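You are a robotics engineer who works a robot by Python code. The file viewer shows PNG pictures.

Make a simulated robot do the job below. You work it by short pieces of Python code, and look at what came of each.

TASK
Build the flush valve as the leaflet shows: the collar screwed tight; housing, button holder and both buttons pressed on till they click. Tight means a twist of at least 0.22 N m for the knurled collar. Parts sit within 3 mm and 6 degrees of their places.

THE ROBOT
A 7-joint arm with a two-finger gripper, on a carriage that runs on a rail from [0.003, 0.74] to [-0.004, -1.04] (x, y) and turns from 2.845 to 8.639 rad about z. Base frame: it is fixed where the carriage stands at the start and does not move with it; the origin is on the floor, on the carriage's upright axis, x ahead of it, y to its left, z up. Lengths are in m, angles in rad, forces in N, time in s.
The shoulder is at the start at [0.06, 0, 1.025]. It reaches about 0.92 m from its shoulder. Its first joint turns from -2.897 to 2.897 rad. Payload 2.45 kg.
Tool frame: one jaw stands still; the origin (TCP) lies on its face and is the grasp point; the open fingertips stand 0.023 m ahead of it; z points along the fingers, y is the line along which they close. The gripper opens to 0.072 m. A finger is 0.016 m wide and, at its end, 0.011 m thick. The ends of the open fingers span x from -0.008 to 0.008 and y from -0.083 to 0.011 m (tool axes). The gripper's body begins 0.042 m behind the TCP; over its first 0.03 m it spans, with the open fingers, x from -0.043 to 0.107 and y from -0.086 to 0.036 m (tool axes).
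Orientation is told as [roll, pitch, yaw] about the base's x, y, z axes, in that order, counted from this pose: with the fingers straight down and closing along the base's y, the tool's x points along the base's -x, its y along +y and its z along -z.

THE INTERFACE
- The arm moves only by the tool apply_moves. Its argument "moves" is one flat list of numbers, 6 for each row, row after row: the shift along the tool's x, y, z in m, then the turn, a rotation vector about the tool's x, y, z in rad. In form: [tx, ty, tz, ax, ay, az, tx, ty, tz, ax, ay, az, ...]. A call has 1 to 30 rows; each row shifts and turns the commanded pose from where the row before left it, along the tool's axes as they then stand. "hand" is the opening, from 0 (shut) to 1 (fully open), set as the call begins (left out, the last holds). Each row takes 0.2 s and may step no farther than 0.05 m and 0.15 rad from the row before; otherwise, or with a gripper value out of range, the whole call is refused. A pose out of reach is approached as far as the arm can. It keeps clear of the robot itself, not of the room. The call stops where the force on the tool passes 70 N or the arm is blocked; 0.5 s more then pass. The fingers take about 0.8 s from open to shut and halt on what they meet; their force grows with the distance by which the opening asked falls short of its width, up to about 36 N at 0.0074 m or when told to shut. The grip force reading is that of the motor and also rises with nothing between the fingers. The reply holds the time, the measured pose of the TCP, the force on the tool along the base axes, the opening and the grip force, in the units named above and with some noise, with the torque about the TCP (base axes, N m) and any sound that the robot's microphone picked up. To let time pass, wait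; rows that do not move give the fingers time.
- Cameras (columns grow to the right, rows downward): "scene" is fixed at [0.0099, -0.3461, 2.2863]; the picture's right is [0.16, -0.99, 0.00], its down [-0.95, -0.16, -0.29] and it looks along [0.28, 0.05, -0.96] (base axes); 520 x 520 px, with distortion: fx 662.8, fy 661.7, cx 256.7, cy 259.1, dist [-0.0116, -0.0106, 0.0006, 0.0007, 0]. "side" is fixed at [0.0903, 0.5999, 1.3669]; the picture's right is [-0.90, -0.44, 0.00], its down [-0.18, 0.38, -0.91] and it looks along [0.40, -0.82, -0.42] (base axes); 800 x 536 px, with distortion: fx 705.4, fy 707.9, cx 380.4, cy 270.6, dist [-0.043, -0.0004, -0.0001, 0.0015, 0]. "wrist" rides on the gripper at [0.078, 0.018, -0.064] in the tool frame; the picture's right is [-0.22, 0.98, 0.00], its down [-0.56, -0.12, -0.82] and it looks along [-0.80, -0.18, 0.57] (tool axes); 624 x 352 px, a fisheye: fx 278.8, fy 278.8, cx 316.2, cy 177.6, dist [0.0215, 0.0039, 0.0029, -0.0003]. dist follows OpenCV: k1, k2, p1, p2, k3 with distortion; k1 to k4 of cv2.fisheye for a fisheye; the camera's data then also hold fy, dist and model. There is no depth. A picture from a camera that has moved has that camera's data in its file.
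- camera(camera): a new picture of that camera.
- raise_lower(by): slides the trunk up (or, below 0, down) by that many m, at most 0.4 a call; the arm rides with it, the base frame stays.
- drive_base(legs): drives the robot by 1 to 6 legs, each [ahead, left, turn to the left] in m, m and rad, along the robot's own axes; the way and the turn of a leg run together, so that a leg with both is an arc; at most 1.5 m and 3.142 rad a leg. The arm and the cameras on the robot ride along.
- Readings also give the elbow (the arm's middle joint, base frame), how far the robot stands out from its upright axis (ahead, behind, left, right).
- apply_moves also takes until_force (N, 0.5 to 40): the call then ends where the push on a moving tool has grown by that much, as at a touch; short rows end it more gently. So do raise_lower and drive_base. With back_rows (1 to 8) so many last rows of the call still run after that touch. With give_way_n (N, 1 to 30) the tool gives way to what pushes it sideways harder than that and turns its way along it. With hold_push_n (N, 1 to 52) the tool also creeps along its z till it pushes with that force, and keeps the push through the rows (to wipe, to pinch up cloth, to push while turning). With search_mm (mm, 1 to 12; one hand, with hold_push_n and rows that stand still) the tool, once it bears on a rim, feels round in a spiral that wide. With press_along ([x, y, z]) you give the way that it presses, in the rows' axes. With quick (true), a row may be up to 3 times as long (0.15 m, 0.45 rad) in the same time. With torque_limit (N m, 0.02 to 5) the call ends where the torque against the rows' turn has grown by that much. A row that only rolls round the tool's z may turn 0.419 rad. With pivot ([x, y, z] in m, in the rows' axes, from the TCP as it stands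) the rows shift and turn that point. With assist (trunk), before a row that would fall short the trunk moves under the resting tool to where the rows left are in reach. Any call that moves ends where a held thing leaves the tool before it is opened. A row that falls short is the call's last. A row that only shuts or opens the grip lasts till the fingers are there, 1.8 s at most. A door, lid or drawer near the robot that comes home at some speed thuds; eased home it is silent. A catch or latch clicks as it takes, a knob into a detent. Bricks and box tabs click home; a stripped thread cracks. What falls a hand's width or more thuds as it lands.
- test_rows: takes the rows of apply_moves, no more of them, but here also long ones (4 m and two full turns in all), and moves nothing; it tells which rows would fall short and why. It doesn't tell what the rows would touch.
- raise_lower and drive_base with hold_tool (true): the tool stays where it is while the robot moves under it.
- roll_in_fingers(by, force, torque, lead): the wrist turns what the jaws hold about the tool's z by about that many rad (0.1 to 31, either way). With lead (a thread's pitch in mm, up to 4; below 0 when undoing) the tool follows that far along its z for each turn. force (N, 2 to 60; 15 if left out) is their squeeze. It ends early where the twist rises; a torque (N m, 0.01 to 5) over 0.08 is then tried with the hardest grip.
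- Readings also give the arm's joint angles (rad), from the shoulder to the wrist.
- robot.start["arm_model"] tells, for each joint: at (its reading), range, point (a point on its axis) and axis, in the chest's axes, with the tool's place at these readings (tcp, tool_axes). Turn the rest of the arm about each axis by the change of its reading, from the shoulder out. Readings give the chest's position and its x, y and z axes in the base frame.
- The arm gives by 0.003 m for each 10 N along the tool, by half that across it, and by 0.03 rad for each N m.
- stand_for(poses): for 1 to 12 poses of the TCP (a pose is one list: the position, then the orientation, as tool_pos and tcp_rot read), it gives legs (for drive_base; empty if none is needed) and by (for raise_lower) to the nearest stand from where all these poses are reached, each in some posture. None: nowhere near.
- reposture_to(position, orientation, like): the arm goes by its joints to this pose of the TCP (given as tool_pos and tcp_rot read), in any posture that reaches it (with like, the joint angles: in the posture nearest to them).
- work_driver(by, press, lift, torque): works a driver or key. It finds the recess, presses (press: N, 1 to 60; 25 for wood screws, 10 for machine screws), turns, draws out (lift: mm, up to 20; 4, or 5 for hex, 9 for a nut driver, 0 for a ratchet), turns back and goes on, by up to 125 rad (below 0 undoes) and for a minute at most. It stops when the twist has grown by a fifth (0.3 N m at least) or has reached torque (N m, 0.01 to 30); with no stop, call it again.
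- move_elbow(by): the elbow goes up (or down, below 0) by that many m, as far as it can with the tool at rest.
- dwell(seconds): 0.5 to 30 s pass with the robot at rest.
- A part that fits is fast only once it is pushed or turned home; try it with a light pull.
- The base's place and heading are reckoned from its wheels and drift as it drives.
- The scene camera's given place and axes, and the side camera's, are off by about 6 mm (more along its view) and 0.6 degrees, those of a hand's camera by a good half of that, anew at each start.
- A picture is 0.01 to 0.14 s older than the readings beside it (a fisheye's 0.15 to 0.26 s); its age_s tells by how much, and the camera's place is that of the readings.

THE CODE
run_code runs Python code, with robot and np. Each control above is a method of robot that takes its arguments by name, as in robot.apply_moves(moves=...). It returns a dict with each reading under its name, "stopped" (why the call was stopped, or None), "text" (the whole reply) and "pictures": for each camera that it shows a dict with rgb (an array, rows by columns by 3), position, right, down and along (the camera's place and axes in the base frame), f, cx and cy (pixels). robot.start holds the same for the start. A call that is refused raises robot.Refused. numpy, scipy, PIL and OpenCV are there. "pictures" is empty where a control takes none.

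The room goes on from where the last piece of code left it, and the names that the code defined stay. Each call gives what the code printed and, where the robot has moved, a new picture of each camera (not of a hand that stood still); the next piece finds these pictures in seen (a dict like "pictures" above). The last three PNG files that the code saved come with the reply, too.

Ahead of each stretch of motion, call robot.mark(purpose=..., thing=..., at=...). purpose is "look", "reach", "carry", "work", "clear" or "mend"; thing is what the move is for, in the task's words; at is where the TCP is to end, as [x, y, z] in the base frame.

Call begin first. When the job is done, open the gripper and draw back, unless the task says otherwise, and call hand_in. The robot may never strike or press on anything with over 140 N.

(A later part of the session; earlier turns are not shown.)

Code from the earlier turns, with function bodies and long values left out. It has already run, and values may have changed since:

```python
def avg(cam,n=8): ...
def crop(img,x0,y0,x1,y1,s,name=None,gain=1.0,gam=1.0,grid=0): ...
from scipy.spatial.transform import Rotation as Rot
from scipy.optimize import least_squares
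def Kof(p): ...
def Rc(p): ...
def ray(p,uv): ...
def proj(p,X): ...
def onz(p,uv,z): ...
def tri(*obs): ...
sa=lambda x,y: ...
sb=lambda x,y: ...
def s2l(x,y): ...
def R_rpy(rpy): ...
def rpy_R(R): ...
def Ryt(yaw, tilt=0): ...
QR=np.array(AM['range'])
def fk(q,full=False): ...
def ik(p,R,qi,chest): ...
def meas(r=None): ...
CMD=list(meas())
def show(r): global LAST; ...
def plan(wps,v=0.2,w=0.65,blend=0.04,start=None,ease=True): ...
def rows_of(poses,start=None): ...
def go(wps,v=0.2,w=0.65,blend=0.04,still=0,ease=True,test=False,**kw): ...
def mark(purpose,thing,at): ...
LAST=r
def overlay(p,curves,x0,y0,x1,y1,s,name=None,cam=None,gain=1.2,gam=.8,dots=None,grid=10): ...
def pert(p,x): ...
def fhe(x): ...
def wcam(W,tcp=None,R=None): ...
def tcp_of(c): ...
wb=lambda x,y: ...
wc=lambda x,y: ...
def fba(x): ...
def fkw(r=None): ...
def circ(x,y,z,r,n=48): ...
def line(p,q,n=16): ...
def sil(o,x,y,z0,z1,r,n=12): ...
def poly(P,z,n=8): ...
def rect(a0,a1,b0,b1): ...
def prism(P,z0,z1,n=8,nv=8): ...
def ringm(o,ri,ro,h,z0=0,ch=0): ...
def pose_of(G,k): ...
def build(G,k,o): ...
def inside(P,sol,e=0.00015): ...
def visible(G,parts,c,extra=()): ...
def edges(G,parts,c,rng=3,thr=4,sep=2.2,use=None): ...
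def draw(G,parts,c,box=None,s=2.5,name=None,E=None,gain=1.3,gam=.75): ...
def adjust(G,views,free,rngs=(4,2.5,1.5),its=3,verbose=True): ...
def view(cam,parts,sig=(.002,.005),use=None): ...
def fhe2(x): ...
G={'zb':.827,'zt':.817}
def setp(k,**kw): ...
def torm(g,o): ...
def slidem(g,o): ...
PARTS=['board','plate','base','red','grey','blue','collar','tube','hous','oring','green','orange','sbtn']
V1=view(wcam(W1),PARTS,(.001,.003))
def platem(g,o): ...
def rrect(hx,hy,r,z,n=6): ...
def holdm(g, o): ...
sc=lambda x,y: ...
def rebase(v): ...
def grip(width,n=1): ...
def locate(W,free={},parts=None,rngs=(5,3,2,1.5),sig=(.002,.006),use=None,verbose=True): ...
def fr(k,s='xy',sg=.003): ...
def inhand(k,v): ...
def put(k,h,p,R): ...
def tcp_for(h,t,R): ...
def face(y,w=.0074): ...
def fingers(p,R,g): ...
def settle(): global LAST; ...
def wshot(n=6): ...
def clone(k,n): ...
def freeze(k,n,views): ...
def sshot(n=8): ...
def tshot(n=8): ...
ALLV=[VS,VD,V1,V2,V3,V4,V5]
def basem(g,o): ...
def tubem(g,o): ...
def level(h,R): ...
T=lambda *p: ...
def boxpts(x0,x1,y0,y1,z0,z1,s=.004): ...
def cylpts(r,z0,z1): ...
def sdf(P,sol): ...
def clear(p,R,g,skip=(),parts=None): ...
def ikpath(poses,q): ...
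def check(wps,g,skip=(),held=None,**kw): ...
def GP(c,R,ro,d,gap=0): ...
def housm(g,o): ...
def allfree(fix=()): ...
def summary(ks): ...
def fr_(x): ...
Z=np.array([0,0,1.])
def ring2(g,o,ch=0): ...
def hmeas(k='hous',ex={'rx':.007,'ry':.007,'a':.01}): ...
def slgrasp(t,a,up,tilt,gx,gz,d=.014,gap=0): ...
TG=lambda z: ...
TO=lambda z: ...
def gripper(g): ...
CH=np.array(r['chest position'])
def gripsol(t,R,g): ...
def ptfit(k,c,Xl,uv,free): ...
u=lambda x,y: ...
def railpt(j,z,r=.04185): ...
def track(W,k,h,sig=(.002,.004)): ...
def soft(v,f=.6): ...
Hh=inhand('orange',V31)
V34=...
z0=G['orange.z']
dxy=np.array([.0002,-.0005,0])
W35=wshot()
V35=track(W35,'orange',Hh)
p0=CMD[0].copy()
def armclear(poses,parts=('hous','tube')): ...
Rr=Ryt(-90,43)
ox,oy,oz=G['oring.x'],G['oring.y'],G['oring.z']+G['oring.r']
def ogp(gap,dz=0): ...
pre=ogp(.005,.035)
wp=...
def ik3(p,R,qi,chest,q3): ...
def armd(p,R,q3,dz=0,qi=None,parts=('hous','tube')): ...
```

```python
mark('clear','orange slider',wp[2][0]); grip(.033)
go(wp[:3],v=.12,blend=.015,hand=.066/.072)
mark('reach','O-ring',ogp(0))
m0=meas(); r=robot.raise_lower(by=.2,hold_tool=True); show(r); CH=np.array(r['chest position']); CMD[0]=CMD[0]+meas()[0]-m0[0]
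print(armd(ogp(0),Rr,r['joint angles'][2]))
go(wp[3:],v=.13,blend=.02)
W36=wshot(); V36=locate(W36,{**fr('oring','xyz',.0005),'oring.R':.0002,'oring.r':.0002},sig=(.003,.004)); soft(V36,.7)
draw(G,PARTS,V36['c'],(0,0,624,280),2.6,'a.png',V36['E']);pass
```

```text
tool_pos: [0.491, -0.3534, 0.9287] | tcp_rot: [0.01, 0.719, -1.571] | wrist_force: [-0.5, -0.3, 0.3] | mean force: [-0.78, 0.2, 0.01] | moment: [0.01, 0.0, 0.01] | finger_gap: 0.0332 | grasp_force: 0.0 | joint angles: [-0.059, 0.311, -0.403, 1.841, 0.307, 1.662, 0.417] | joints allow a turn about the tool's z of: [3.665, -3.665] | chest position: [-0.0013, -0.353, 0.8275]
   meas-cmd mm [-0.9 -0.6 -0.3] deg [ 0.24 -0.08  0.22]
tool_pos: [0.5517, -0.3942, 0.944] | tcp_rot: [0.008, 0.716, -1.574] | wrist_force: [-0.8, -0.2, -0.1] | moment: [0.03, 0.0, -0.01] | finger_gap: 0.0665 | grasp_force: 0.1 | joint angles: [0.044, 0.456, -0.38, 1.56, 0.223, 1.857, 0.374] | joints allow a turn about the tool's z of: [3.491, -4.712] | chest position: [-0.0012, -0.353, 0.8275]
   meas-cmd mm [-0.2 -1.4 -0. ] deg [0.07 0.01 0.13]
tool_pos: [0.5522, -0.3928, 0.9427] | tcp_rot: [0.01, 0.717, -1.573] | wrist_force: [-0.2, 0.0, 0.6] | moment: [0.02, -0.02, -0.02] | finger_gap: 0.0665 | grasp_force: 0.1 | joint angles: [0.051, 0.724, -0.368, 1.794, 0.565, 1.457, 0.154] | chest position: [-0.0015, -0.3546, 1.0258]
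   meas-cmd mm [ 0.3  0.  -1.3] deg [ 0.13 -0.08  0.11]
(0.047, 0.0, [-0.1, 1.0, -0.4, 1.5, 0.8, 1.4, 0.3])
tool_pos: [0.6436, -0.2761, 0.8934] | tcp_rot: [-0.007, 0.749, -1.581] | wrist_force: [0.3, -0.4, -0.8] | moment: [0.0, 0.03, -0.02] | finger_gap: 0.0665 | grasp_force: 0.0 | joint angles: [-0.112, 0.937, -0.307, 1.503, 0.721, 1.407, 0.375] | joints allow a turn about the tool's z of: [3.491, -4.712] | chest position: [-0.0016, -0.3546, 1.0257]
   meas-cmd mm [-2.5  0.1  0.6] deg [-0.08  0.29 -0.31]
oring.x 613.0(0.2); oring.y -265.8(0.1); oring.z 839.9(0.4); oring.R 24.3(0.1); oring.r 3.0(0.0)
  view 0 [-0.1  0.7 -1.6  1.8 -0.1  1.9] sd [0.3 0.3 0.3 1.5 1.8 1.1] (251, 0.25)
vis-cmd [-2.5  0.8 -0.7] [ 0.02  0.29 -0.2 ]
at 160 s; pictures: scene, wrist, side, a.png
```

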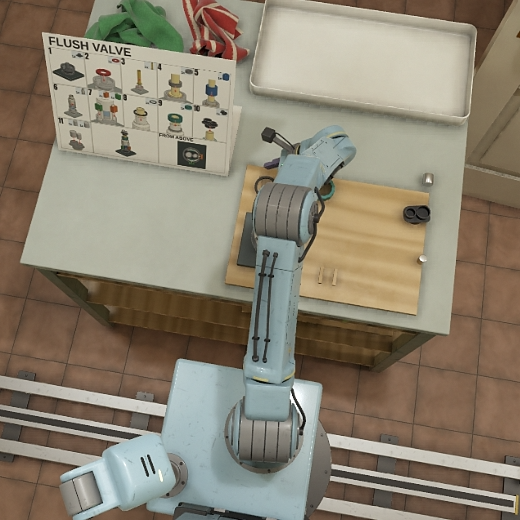

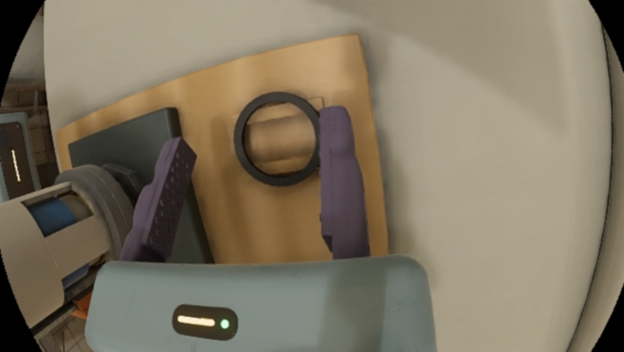

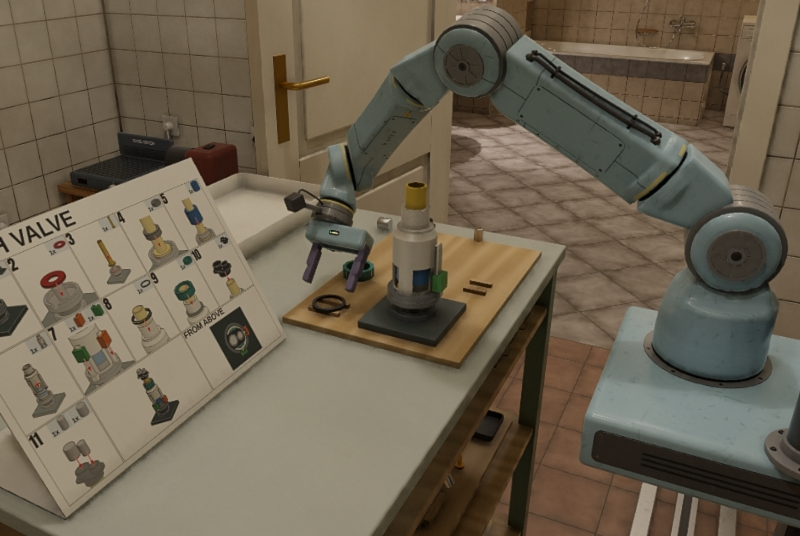

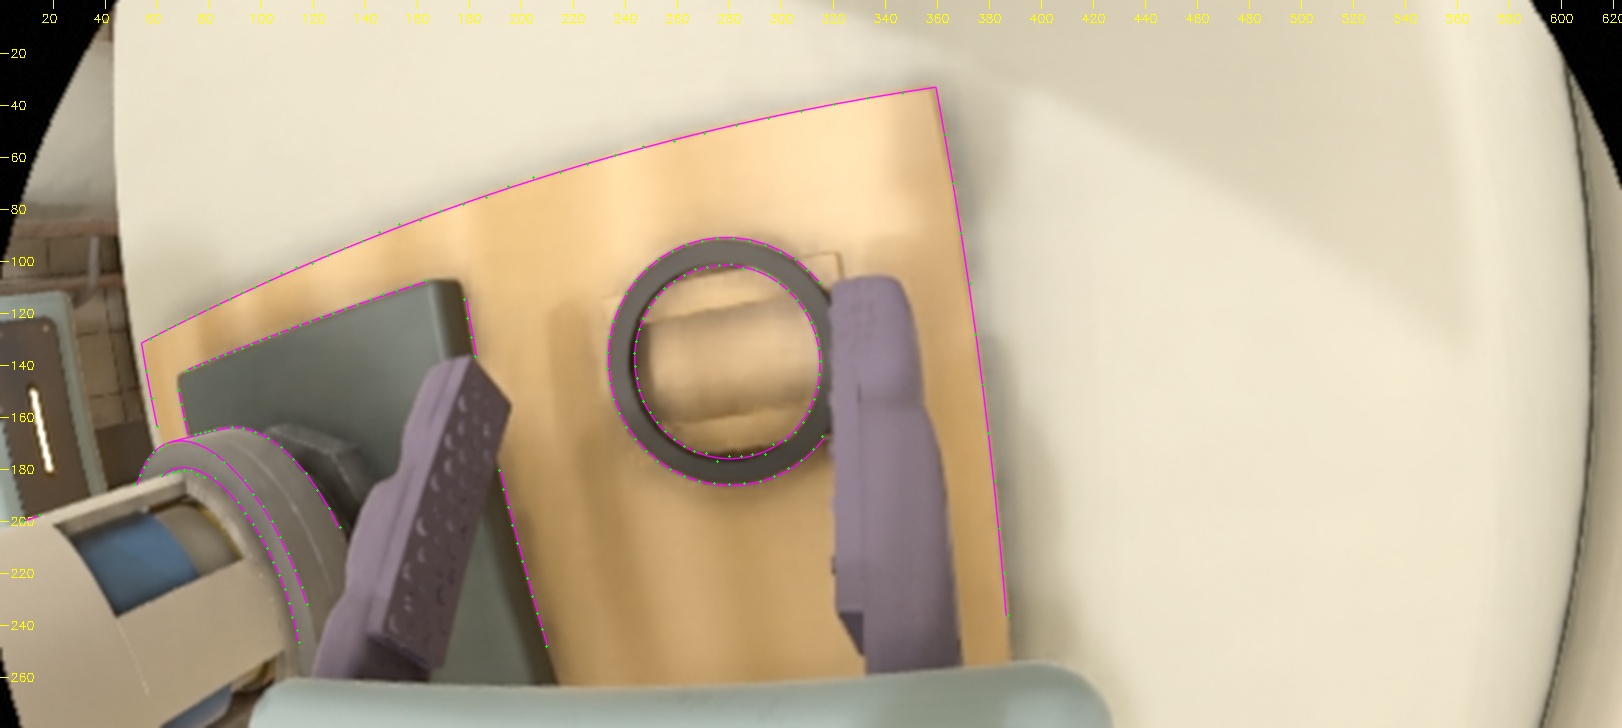

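```python
ox,oy,oz=G['oring.x'],G['oring.y'],G['oring.z']+G['oring.r']; freeze('oring','oring#0',ALLV)
mark('reach','O-ring',ogp(0))
go([(ogp(.0045,.003),Rr),(ogp(.0008),None)],v=.035,blend=.003,hand=.063/.072)
grip(.0495)
W37=wshot(); print(LAST['mean force']); V37=locate(W37,{**fr('oring','xy',.002),'oring.z':.0005,'oring.rx':.01,'oring.ry':.01},sig=(.002,.003)); Hh=inhand('oring',V37); soft(V37)
draw(G,PARTS,V37['c'],(160,50,380,220),5,'a.png',V37['E']);pass
```

```text
tool_pos: [0.6419, -0.2788, 0.8592] | tcp_rot: [0.001, 0.752, -1.568] | wrist_force: [-0.1, 0.0, -0.9] | moment: [0.0, -0.01, 0.01] | finger_gap: 0.0633 | grasp_force: 0.0 | joint angles: [-0.098, 0.991, -0.286, 1.508, 0.764, 1.363, 0.33] | joints allow a turn about the tool's z of: [3.491, -4.712] | chest position: [-0.0017, -0.3546, 1.0257]
   meas-cmd mm [ 0.8 -3.   1.3] deg [ 0.09 -0.04  0.12]
tool_pos: [0.6419, -0.2787, 0.8591] | tcp_rot: [0.001, 0.752, -1.568] | wrist_force: [-0.5, 0.1, 0.0] | mean force: [0.21, -0.02, 0.09] | moment: [-0.04, -0.01, -0.04] | finger_gap: 0.0529 | grasp_force: 17.5 | joint angles: [-0.098, 0.991, -0.286, 1.508, 0.764, 1.363, 0.33] | joints allow a turn about the tool's z of: [3.491, -4.712] | chest position: [-0.0016, -0.3546, 1.0257]
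   meas-cmd mm [ 0.8 -2.9  1.2] deg [ 0.09 -0.04  0.12]
[-0.07, -0.19, 0.6]
oring.x 614.8(0.3); oring.y -265.7(0.2); oring.z 840.4(0.3); oring.rx -0.9(9.1); oring.ry 4.7(9.1)
  view 0 [ 0.1  2.5  0.1 -1.8 -1.4 -2.6] sd [0.3 0.3 0.3 1.7 1.7 1.1] (214, 0.3)
in hand [ -4.95 -27.39  20.98] axis [ 0.6825  0.0068 -0.7309] xdir [-0.0043  1.      0.0053]
vis-cmd [ 1.  -0.6  1.3] [-0.01 -0.12 -0.03]
at 163 s; pictures: scene, wrist, side, a.png
```

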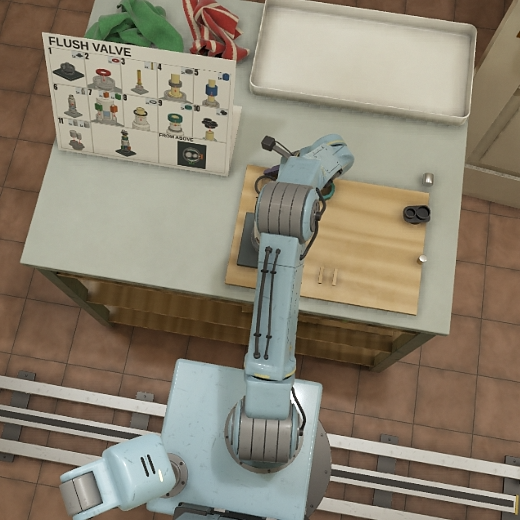

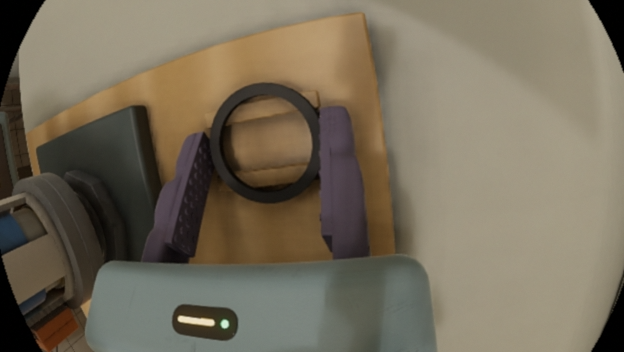

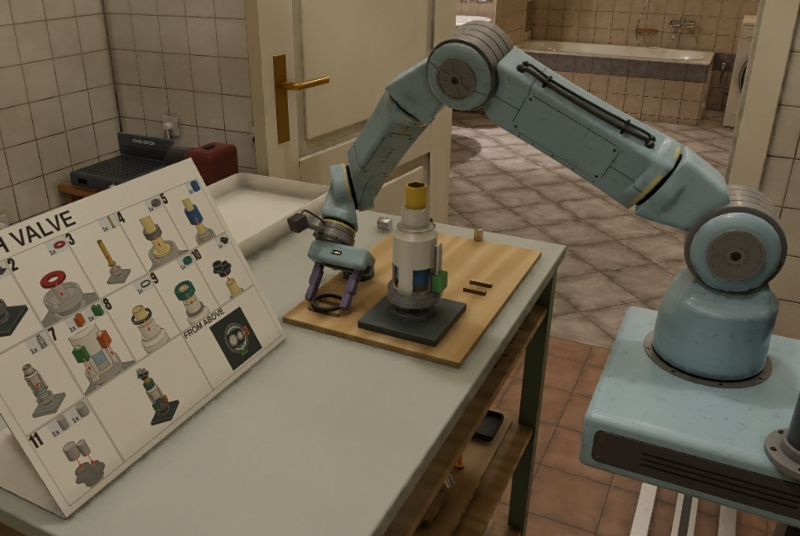

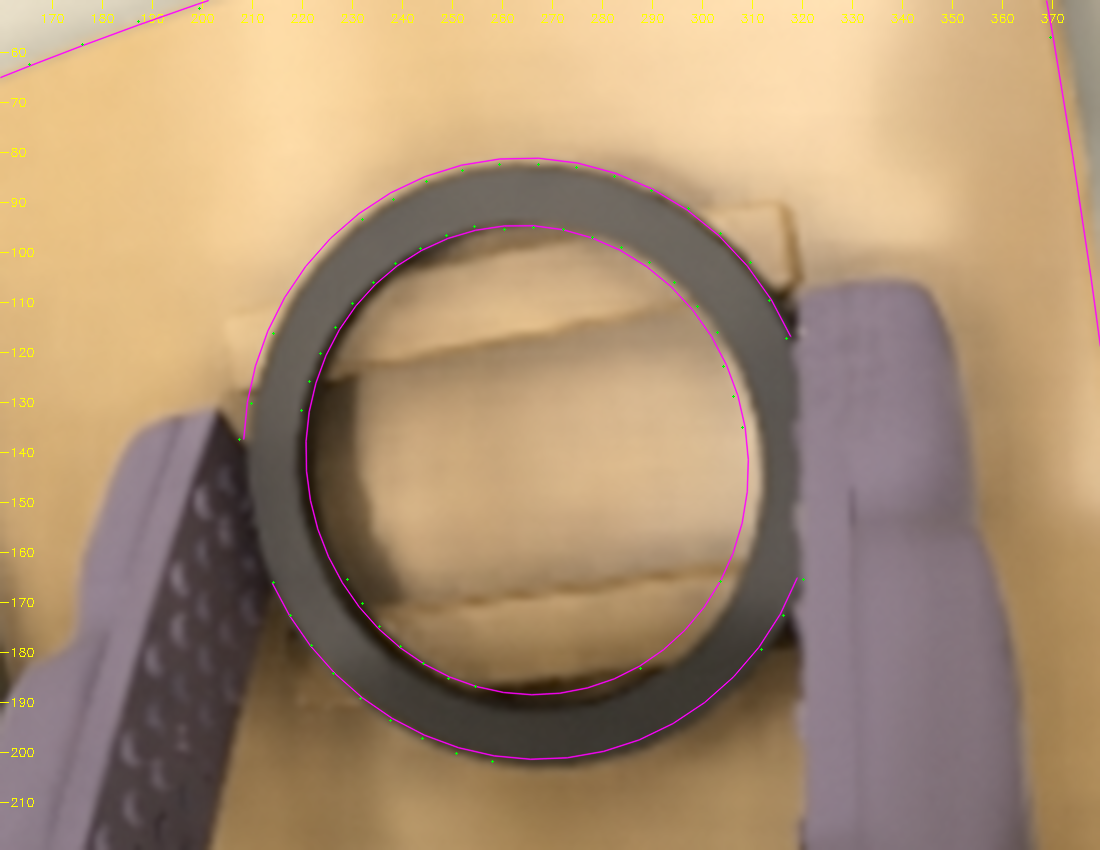

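```python
Hh=(np.array([-.0052,-.0265,.0208]),Rr.T); Rt=Ryt(-85,43); BX,BY=G['hous.x'],G['hous.y']
wp=[(CMD[0]+Z*.05,None),(T(BX+.10,BY+.015,1.06),Rt),(T(BX+.03,BY,1.075),None),(T(BX,BY,1.07),None),(T(BX,BY,1.03),None)]
check(wp+[(T(BX,BY,.996),None)],.053,['oring'],v=.13,blend=.015)
mark('carry','O-ring',T(BX,BY,.996)); go(wp,v=.13,blend=.015)
W38=wshot(); V38=track(W38,'oring',Hh); cd=sshot(); vd=view(cd,PARTS,None,['oring']); V38['use']=None
adjust(G,[V38,vd],{**fr('oring','xyz',.002),'oring.rx':.05,'oring.ry':.02},rngs=(4,3,2,1.5)); H2=inhand('oring',V38); print(BX,BY,tcp_of(V38['c'])[0]-CMD[0])
draw(G,PARTS,V38['c'],(160,50,380,220),5,'a.png',V38['E']); draw(G,PARTS,cd,(380,160,460,240),9,'b.png',vd['E']);pass
```

```text
[('hous', (1.8, 'fix', 17)), ('board', (10.5, 'mov', 0)), ('tube', (11.3, 'fix', 14)), ('table', (22.4, 'mov', 0)), ('plate', (31.3, 'mov', 0))]
tool_pos: [0.5059, -0.3077, 1.0494] | tcp_rot: [0.008, 0.751, -1.477] | wrist_force: [-0.5, -0.2, -0.5] | moment: [0.02, 0.02, 0.01] | finger_gap: 0.0529 | grasp_force: 17.0 | joint angles: [-0.119, 0.454, -0.367, 1.908, 0.463, 1.532, 0.298] | joints allow a turn about the tool's z of: [3.84, -4.887] | chest position: [-0.0029, -0.3529, 1.0288]
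   meas-cmd mm [ 0.1 -3.6  0.6] deg [ 0.06 -0.33  0.06]

  view 0 [-0.9 -0.1  1.1  3.  -1.1 -1.1] sd [0.2 0.1 0.2 0.5 0.8 0.7] (366, 0.22)
oring [ 477.96 -299.05 1031.85] a,rx,ry [87.6  4.9 -5.3]
oring.x 477.8(0.1); oring.y -298.9(0.1); oring.z 1031.8(0.2); oring.rx 1.8(10.1); oring.ry 3.6(10.0)
  view 0 [-1.5  0.5  0.3  1.1 -3.5 -2.1] sd [0.1 0.1 0.2 0.5 0.7 0.7] (450, 0.25)
in hand [ -4.85 -26.34  20.01] axis [ 0.6821  0.0114 -0.7312] xdir [-0.0071  0.9999  0.009 ]
0.4785168130332465 -0.2960944880464705 [-0.001  -0.0026  0.0012]
at 167 s; pictures: scene, wrist, side, a.png, b.png
```

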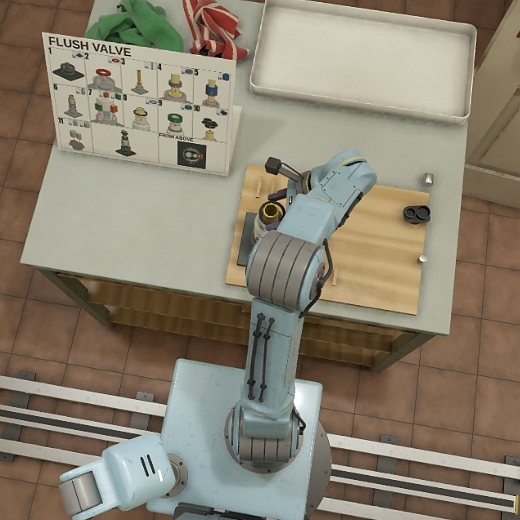

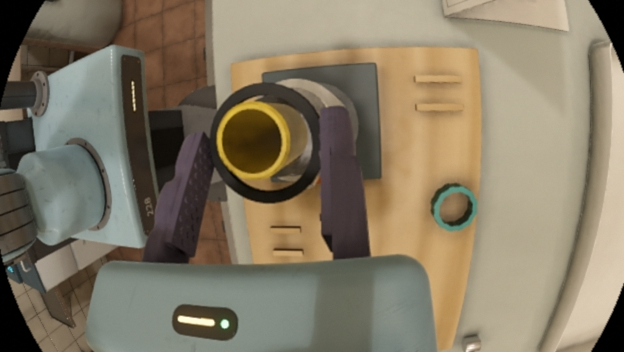

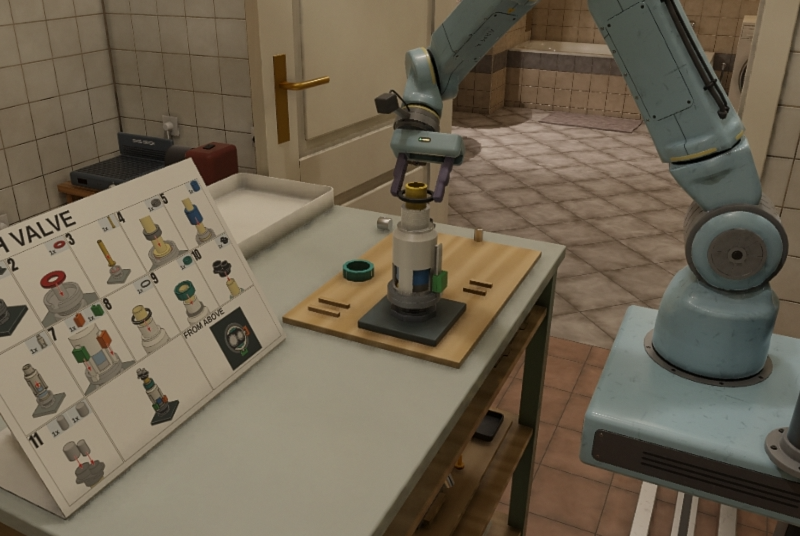

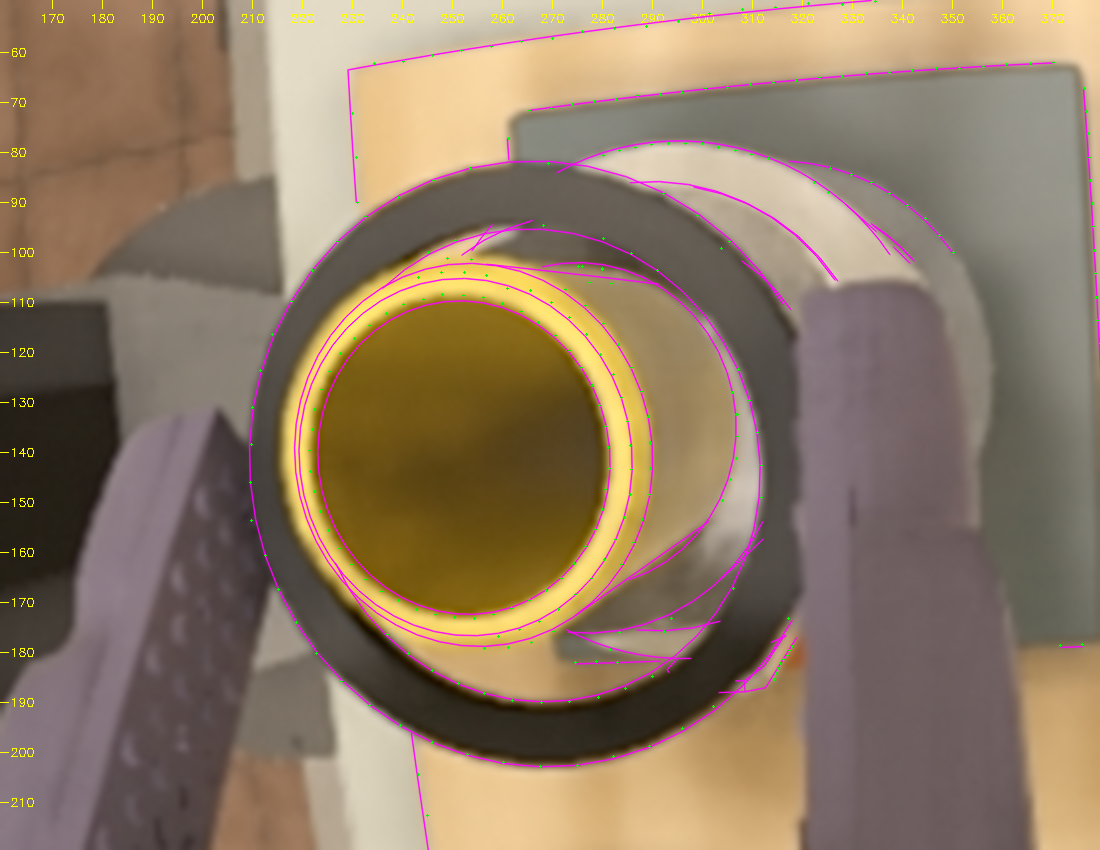

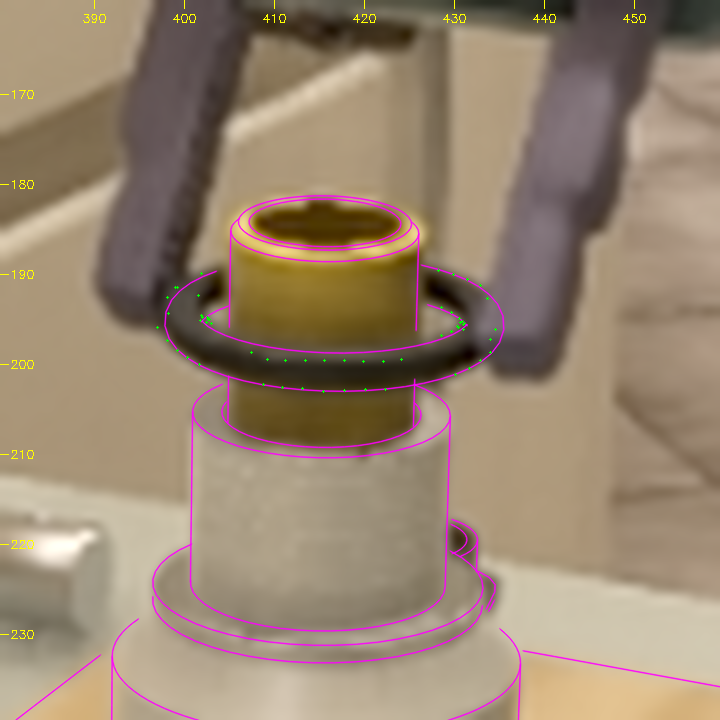

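```python
Hh=(H2[0],Hh[1]); soft(V38,.75)
go([(T(BX,BY,1.022),Rt)],v=.01)
W39=wshot(); V39=track(W39,'oring',Hh); err=pose_of(G,'oring')[0]-[BX,BY,1.022]; print('err',err*1e3)
if np.hypot(*err[:2])<.0015:
    rebase(V39); dxy=np.r_[-.75*err[:2],0]; z0=G['oring.z']; p0=CMD[0].copy()
    r=go([(p0+dxy-Z*.001,None),(p0+dxy+Z*(.996-z0),None)],v=.012,blend=.001,until_force=4)
    W40=wshot(); print(LAST['mean force']); V40=track(W40,'oring',Hh); draw(G,PARTS,V40['c'],(140,40,380,220),5,'a.png',V40['E']); draw(G,PARTS,sshot(),(380,170,460,250),9,'b.png')
```

```text
vis-cmd [-1.  -2.6  1.2] [ 0.17 -0.44 -0.04]
tool_pos: [0.507, -0.3038, 1.04] | tcp_rot: [-0.005, 0.751, -1.485] | wrist_force: [-0.3, -0.6, -0.2] | moment: [0.0, 0.02, 0.02] | finger_gap: 0.0529 | grasp_force: 17.6 | joint angles: [-0.122, 0.473, -0.363, 1.913, 0.48, 1.515, 0.293] | joints allow a turn about the tool's z of: [3.84, -4.887] | chest position: [-0.0029, -0.3528, 1.0287]
   meas-cmd mm [1.4 0.1 0.1] deg [0.01 0.21 0.11]

  view 0 [-2.3 -1.  -2.5  3.1 -7.9 -4.3] sd [0.1 0.1 0.2 0.5 0.7 0.8] (393, 0.27)
oring [ 478.29 -296.61 1019.28] a,rx,ry [84.9  3.3 -4.2]
err [-0.2234 -0.5204 -2.7164]
vision tcp [ 0.5053 -0.3045  1.0373] vis-cmd mm [-0.3 -0.6 -2.6] deg [ 0.19 -0.24 -0.14] vis-meas [-1.6 -0.6 -2.7] [ 0.18 -0.45 -0.25]
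tool_pos: [0.506, -0.3047, 1.0163] | tcp_rot: [-0.005, 0.751, -1.485] | wrist_force: [0.0, -0.4, 0.1] | moment: [0.03, 0.02, -0.02] | finger_gap: 0.0529 | grasp_force: 18.1 | joint angles: [-0.115, 0.51, -0.356, 1.937, 0.52, 1.473, 0.258] | joints allow a turn about the tool's z of: [3.84, -4.887] | chest position: [-0.0028, -0.3529, 1.0287]
   meas-cmd mm [ 0.5 -0.6  2.3] deg [-0.18  0.45  0.25]
[-0.15, 0.28, -0.19]

  view 0 [-1.4 -0.3 -1.2  3.5 -7.6 -3.9] sd [0.1 0.1 0.1 0.4 0.6 0.8] (427, 0.26)
oring [ 478.21 -296.69  997.02] a,rx,ry [85.3  3.7 -3.9]
at 173 s; pictures: scene, wrist, side, a.png, b.png
```

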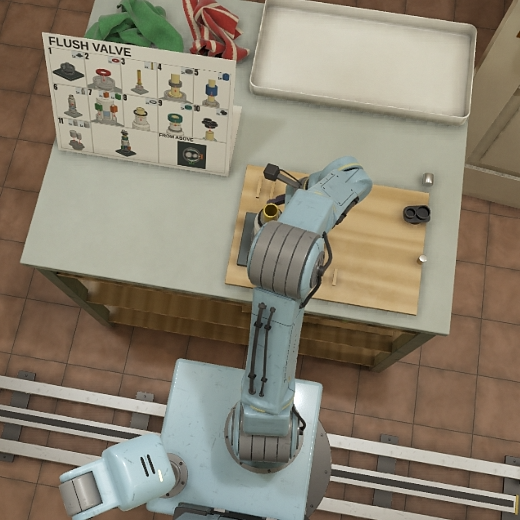

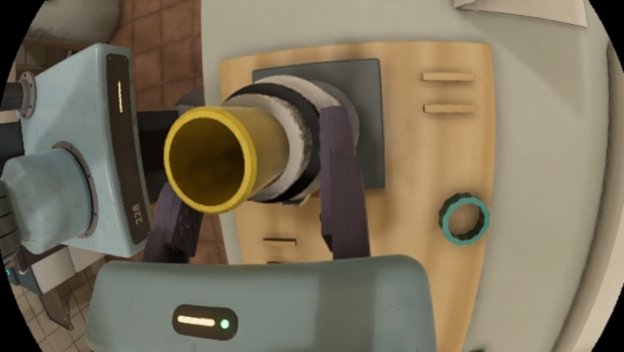

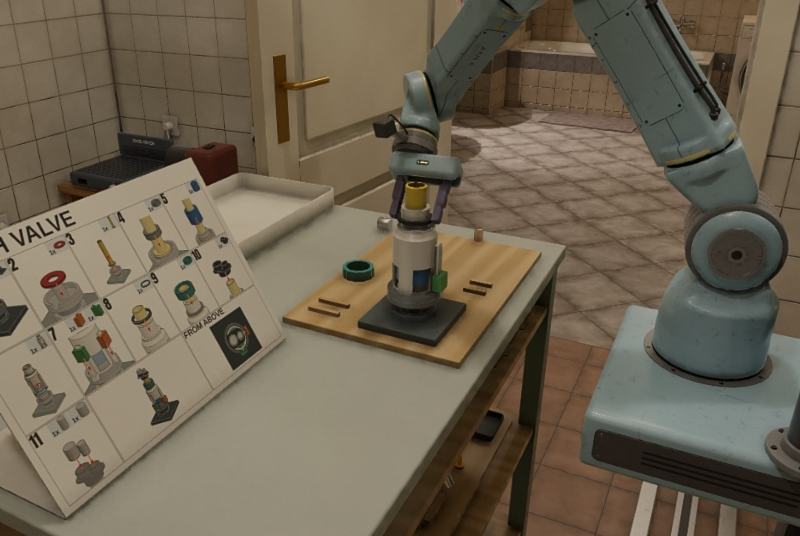

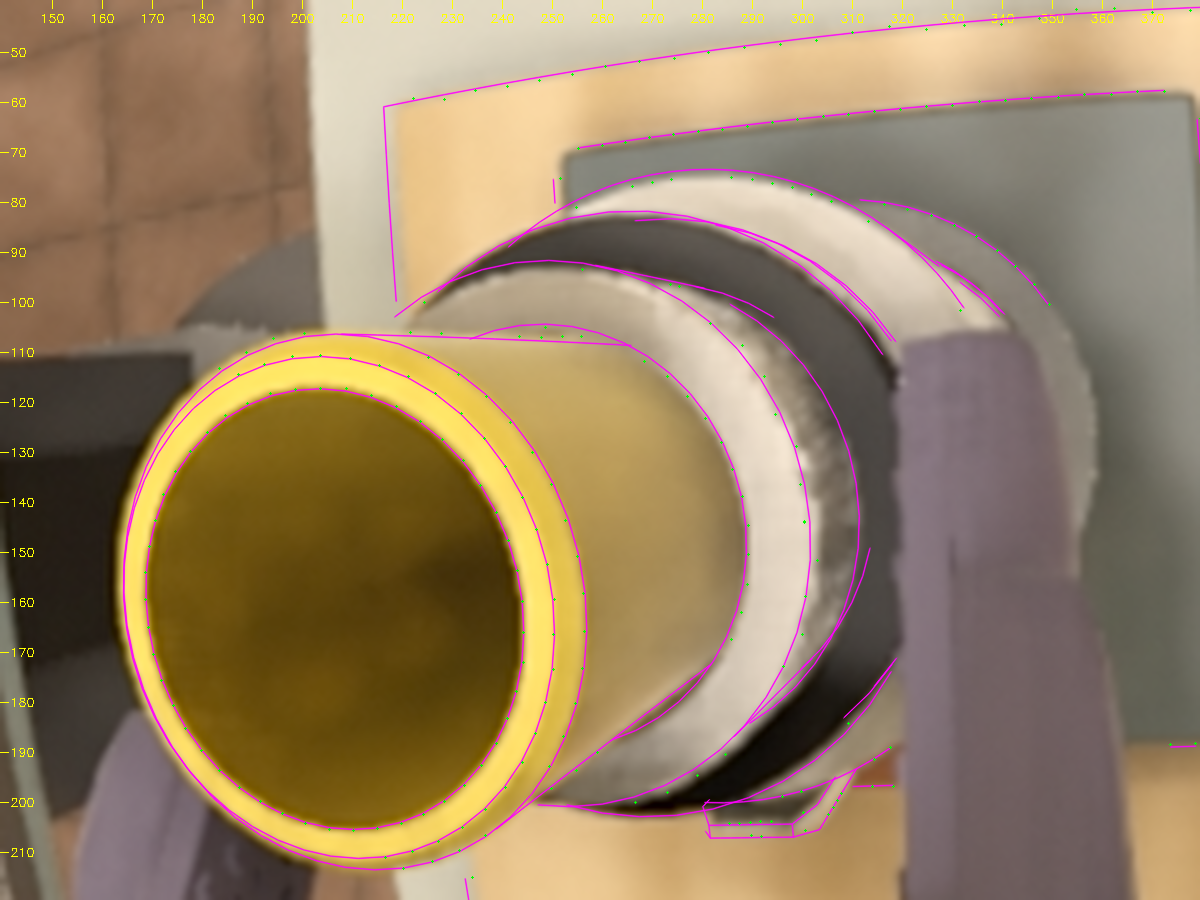

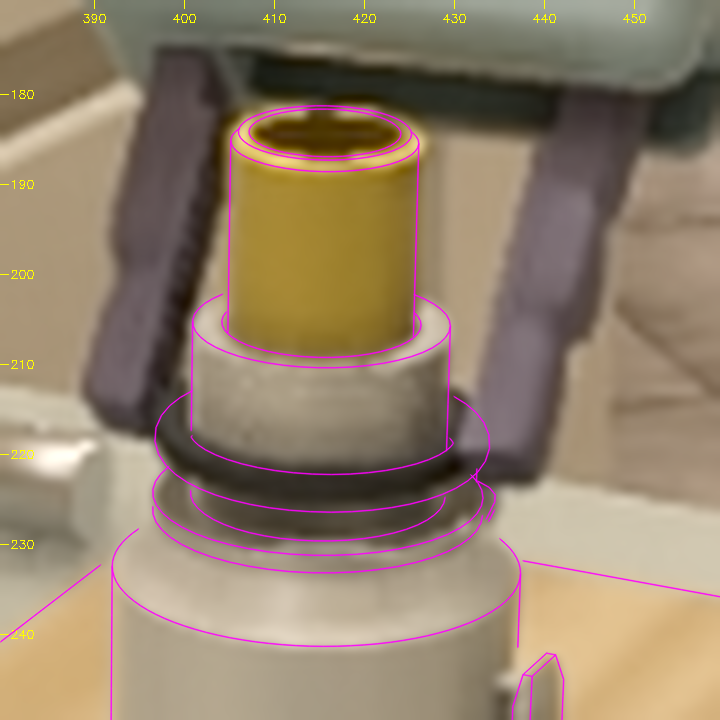

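```python
CMD[0]=meas()[0]+[-.0005,0,-.0008]; p0=CMD[0].copy(); setp('oring',x=BX,y=BY,z=.9907,rx=0,ry=0)
ey=CMD[1][:,1]; eh=np.r_[CMD[1][:2,2],0]; eh/=np.linalg.norm(eh)
Rk=Ryt(-30); kx,ky=G['collar.x'],G['collar.y']
def kgp(gap,dz=0): return GP([kx,ky,G['zb']+.0035+dz],Rk,.0274,.023,gap)
pre=kgp(.005,.04)
wp=[(p0+ey*.003+Z*.002,None),(p0+ey*.004+Z*.02-eh*.04,None),(p0+Z*.02-eh*.07+ey*.03,Ryt(-80,38)),(pre+Z*.04,Rk),(pre,None)]
check(wp+[(kgp(0),None)],.066,v=.15,blend=.02); print(armd(kgp(0),Rk,-.4))
mark('clear','O-ring',wp[1][0]); grip(.062)
mark('reach','collar',kgp(0)); go(wp,v=.15,blend=.02,hand=.066/.072)
W41=wshot(); V41=locate(W41,{**fr('collar','xy',.0005),'collar.ri':.0003,'collar.ro':.0003,'collar.h':.0003},sig=(.002,.003)); soft(V41,.7)
draw(G,PARTS,V41['c'],(190,20,340,150),8,'a.png',V41['E']); cd=sshot(); ct=tshot(); draw(G,PARTS,cd,(380,170,460,250),9,'b.png'); crop(W41['rgbf'],190,20,340,150,7,'c.png',gain=1.8,gam=.7);pass
```

```text
[('collar', (-0.0, 'fix', 15)), ('oring', (3.2, 'fix', 0)), ('board', (3.5, 'fix', 15)), ('hous', (6.6, 'fix', 0)), ('tube', (13.5, 'fix', 0))]
(0.061, 0.0, [-0.2, 0.9, -0.4, 1.5, 0.2, 0.9, -0.1])
tool_pos: [0.5059, -0.3047, 1.0164] | tcp_rot: [-0.005, 0.751, -1.485] | wrist_force: [0.1, 0.0, 0.9] | mean force: [0.24, 0.11, 0.28] | moment: [0.02, 0.01, 0.01] | finger_gap: 0.0622 | grasp_force: 0.0 | joint angles: [-0.115, 0.51, -0.358, 1.937, 0.52, 1.473, 0.258] | joints allow a turn about the tool's z of: [3.84, -4.887] | chest position: [-0.0029, -0.3528, 1.0287]
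   meas-cmd mm [0.5 0.  0.8] deg [-0.18  0.45  0.25]
tool_pos: [0.6476, -0.3694, 0.8975] | tcp_rot: [-0.004, 0.012, -0.523] | wrist_force: [0.5, -0.8, 0.0] | moment: [-0.02, -0.01, -0.02] | finger_gap: 0.066 | grasp_force: 0.1 | joint angles: [-0.171, 0.862, -0.321, 1.477, 0.047, 1.014, -0.012] | joints allow a turn about the tool's z of: [4.538, -3.665] | chest position: [-0.0028, -0.3528, 1.0288]
   meas-cmd mm [-0.2  2.2 -1.1] deg [0.15 0.71 0.04]
collar.x 631.3(0.2); collar.y -399.7(0.4); collar.ri 21.1(0.1); collar.ro 27.6(0.1); collar.h 17.8(0.2)
  view 0 [ 0.1  0.2 -0.8 -1.7 -0.2  0.4] sd [0.5 0.5 0.6 1.9 1.9 1.4] (256, 0.33)
vis-cmd [-0.1  2.1 -1.7] [-0.08  0.7   0.11]
at 177 s; pictures: scene, wrist, side, a.png, b.png, c.png
```

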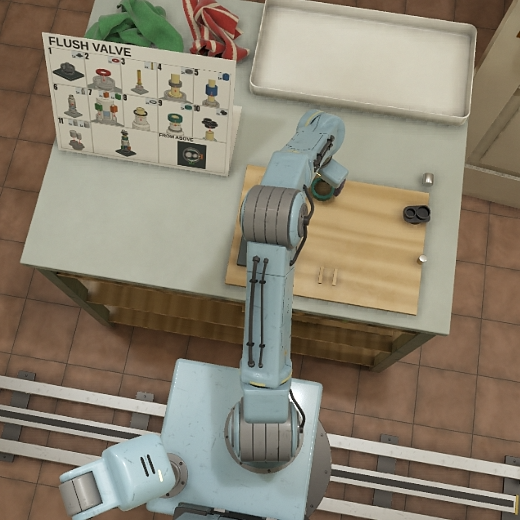

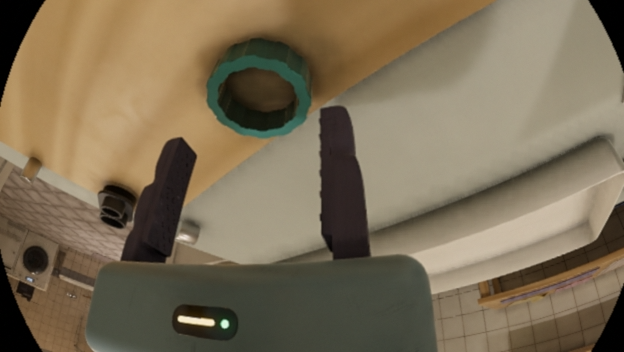

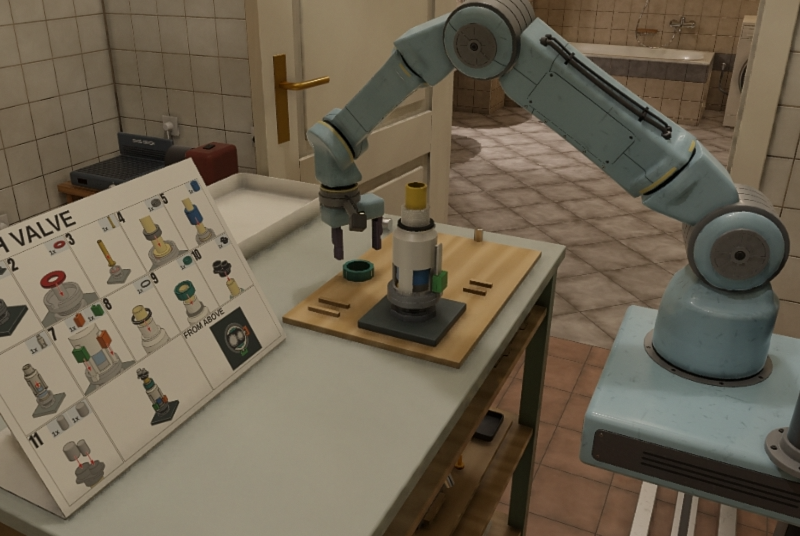

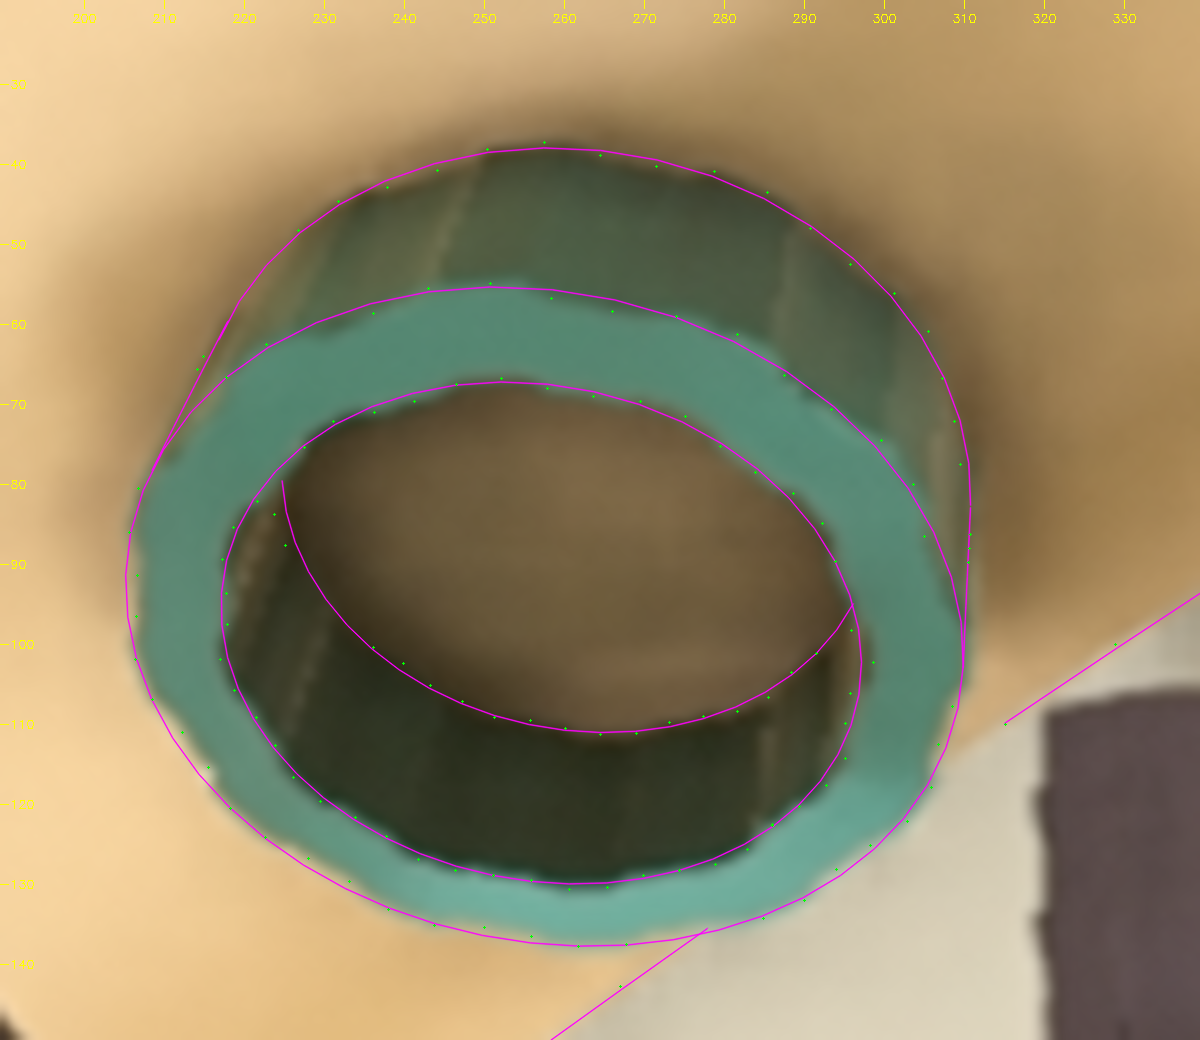

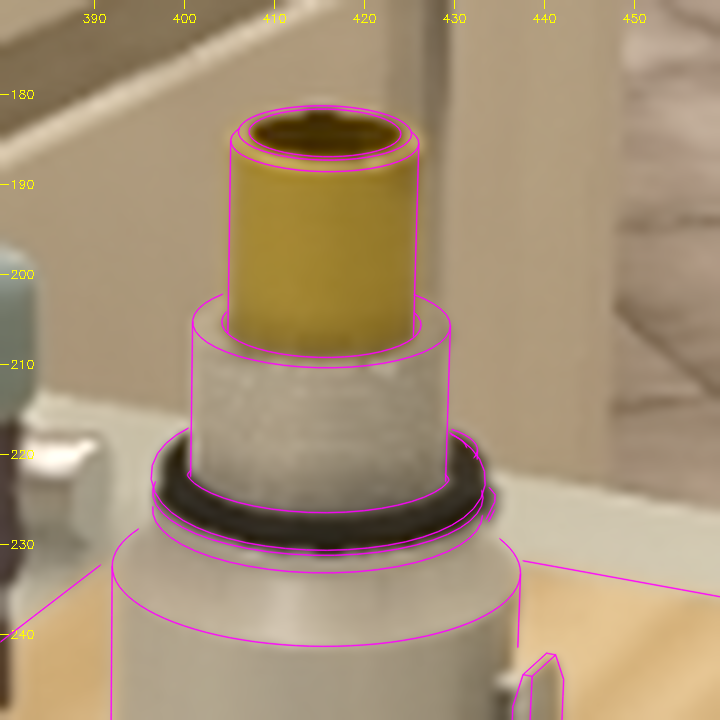

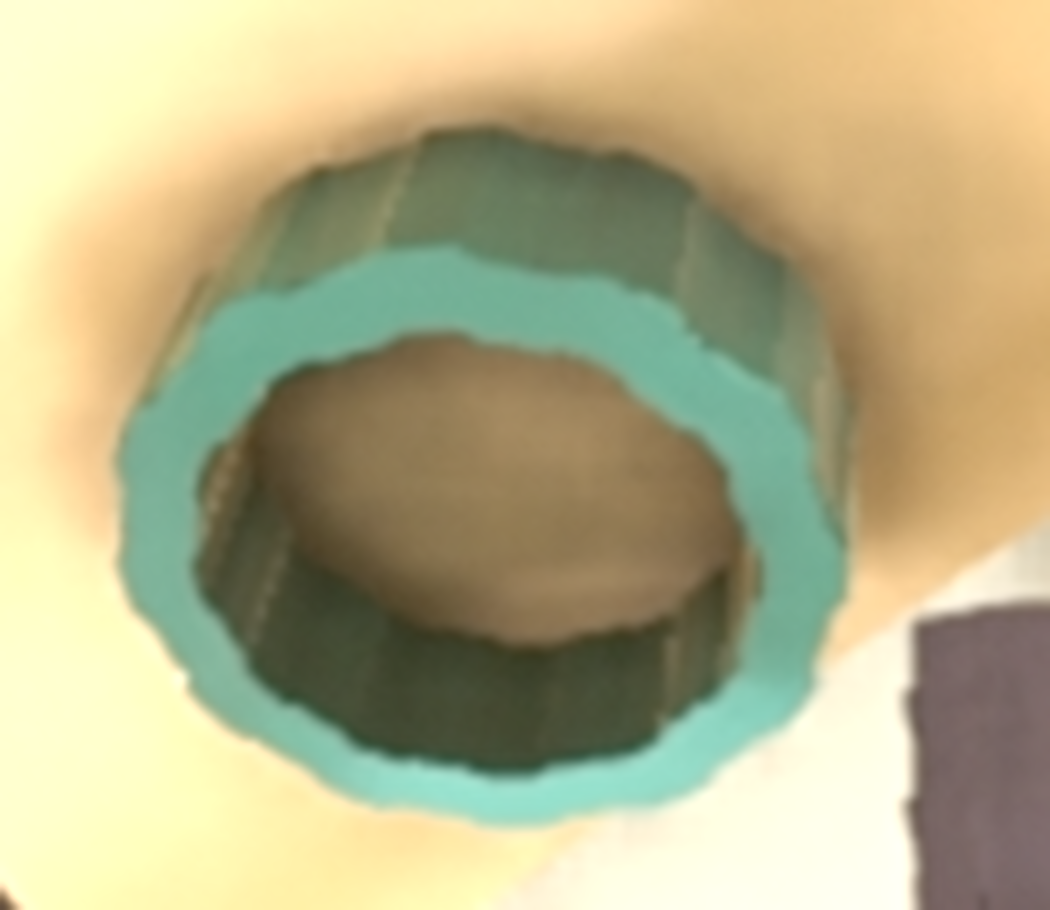

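```python
kx,ky=G['collar.x'],G['collar.y']; freeze('collar','collar#0',ALLV)
mark('reach','collar',kgp(0))
go([(kgp(.005,.004),Rk),(kgp(.001),None)],v=.04,blend=.003)
grip(.048)
W42=wshot(); print(LAST['mean force']); V42=locate(W42,{**fr('collar','xy',.002),'collar.z':.0003,'collar.rx':.004,'collar.ry':.004},sig=(.002,.002)); Hh=inhand('collar',V42); soft(V42)
assert LAST['finger_gap']>.052
Rt=level(Hh,Ryt(0))
wp=[(CMD[0]+Z*.05,None),(T(BX+.12,BY-.08,1.05),None),(T(BX+.04,BY-.025,1.075),Rt),(T(BX,BY,1.07),None),(T(BX,BY,1.03),None)]
check(wp+[(T(BX,BY,.997),None)],.055,['collar'],v=.14,blend=.015)
```

```text
tool_pos: [0.6451, -0.3755, 0.8601] | tcp_rot: [-0.003, 0.006, -0.521] | wrist_force: [0.6, 1.1, 0.3] | moment: [0.0, 0.02, 0.03] | finger_gap: 0.066 | grasp_force: 0.0 | joint angles: [-0.15, 0.915, -0.298, 1.499, 0.096, 0.915, -0.007] | joints allow a turn about the tool's z of: [4.538, -3.665] | chest position: [-0.0028, -0.3529, 1.0287]
   meas-cmd mm [-0.4 -0.4  1.5] deg [0.02 0.38 0.15]
tool_pos: [0.645, -0.3755, 0.8603] | tcp_rot: [-0.003, 0.004, -0.521] | wrist_force: [0.0, 0.5, -0.8] | mean force: [-0.33, -0.41, -0.23] | moment: [-0.04, -0.02, 0.04] | finger_gap: 0.0546 | grasp_force: 35.1 | joint angles: [-0.15, 0.913, -0.3, 1.499, 0.096, 0.915, -0.007] | joints allow a turn about the tool's z of: [4.538, -3.665] | chest position: [-0.0029, -0.3528, 1.0287]
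   meas-cmd mm [-0.5 -0.4  1.7] deg [-0.03  0.28  0.15]
[0.1, 0.1, 0.08]
collar.x 632.2(0.3); collar.y -398.1(0.8); collar.z 0.2(0.2); collar.rx 1.0(3.0); collar.ry 0.3(3.3)
  view 0 [ 1.5  0.7 -0.8 -0.7 -0.1 -1.1] sd [0.4 0.8 0.3 1.3 1.6 1.1] (245, 0.45)
in hand [  0.7  -27.1   27.28] axis [ 0.0047 -0.0042 -1.    ] xdir [-0.8668  0.4987 -0.0062]
vis-cmd [1.  0.2 0.9] [-0.01  0.38  0.09]
[('oring', (5.6, 'fix', 18)), ('hous', (6.3, 'fix', 17)), ('board', (10.7, 'fix', 0)), ('tube', (12.3, 'fix', 16)), ('table', (22.7, 'fix', 0))]
at 181 s; pictures: scene, wrist, side
```

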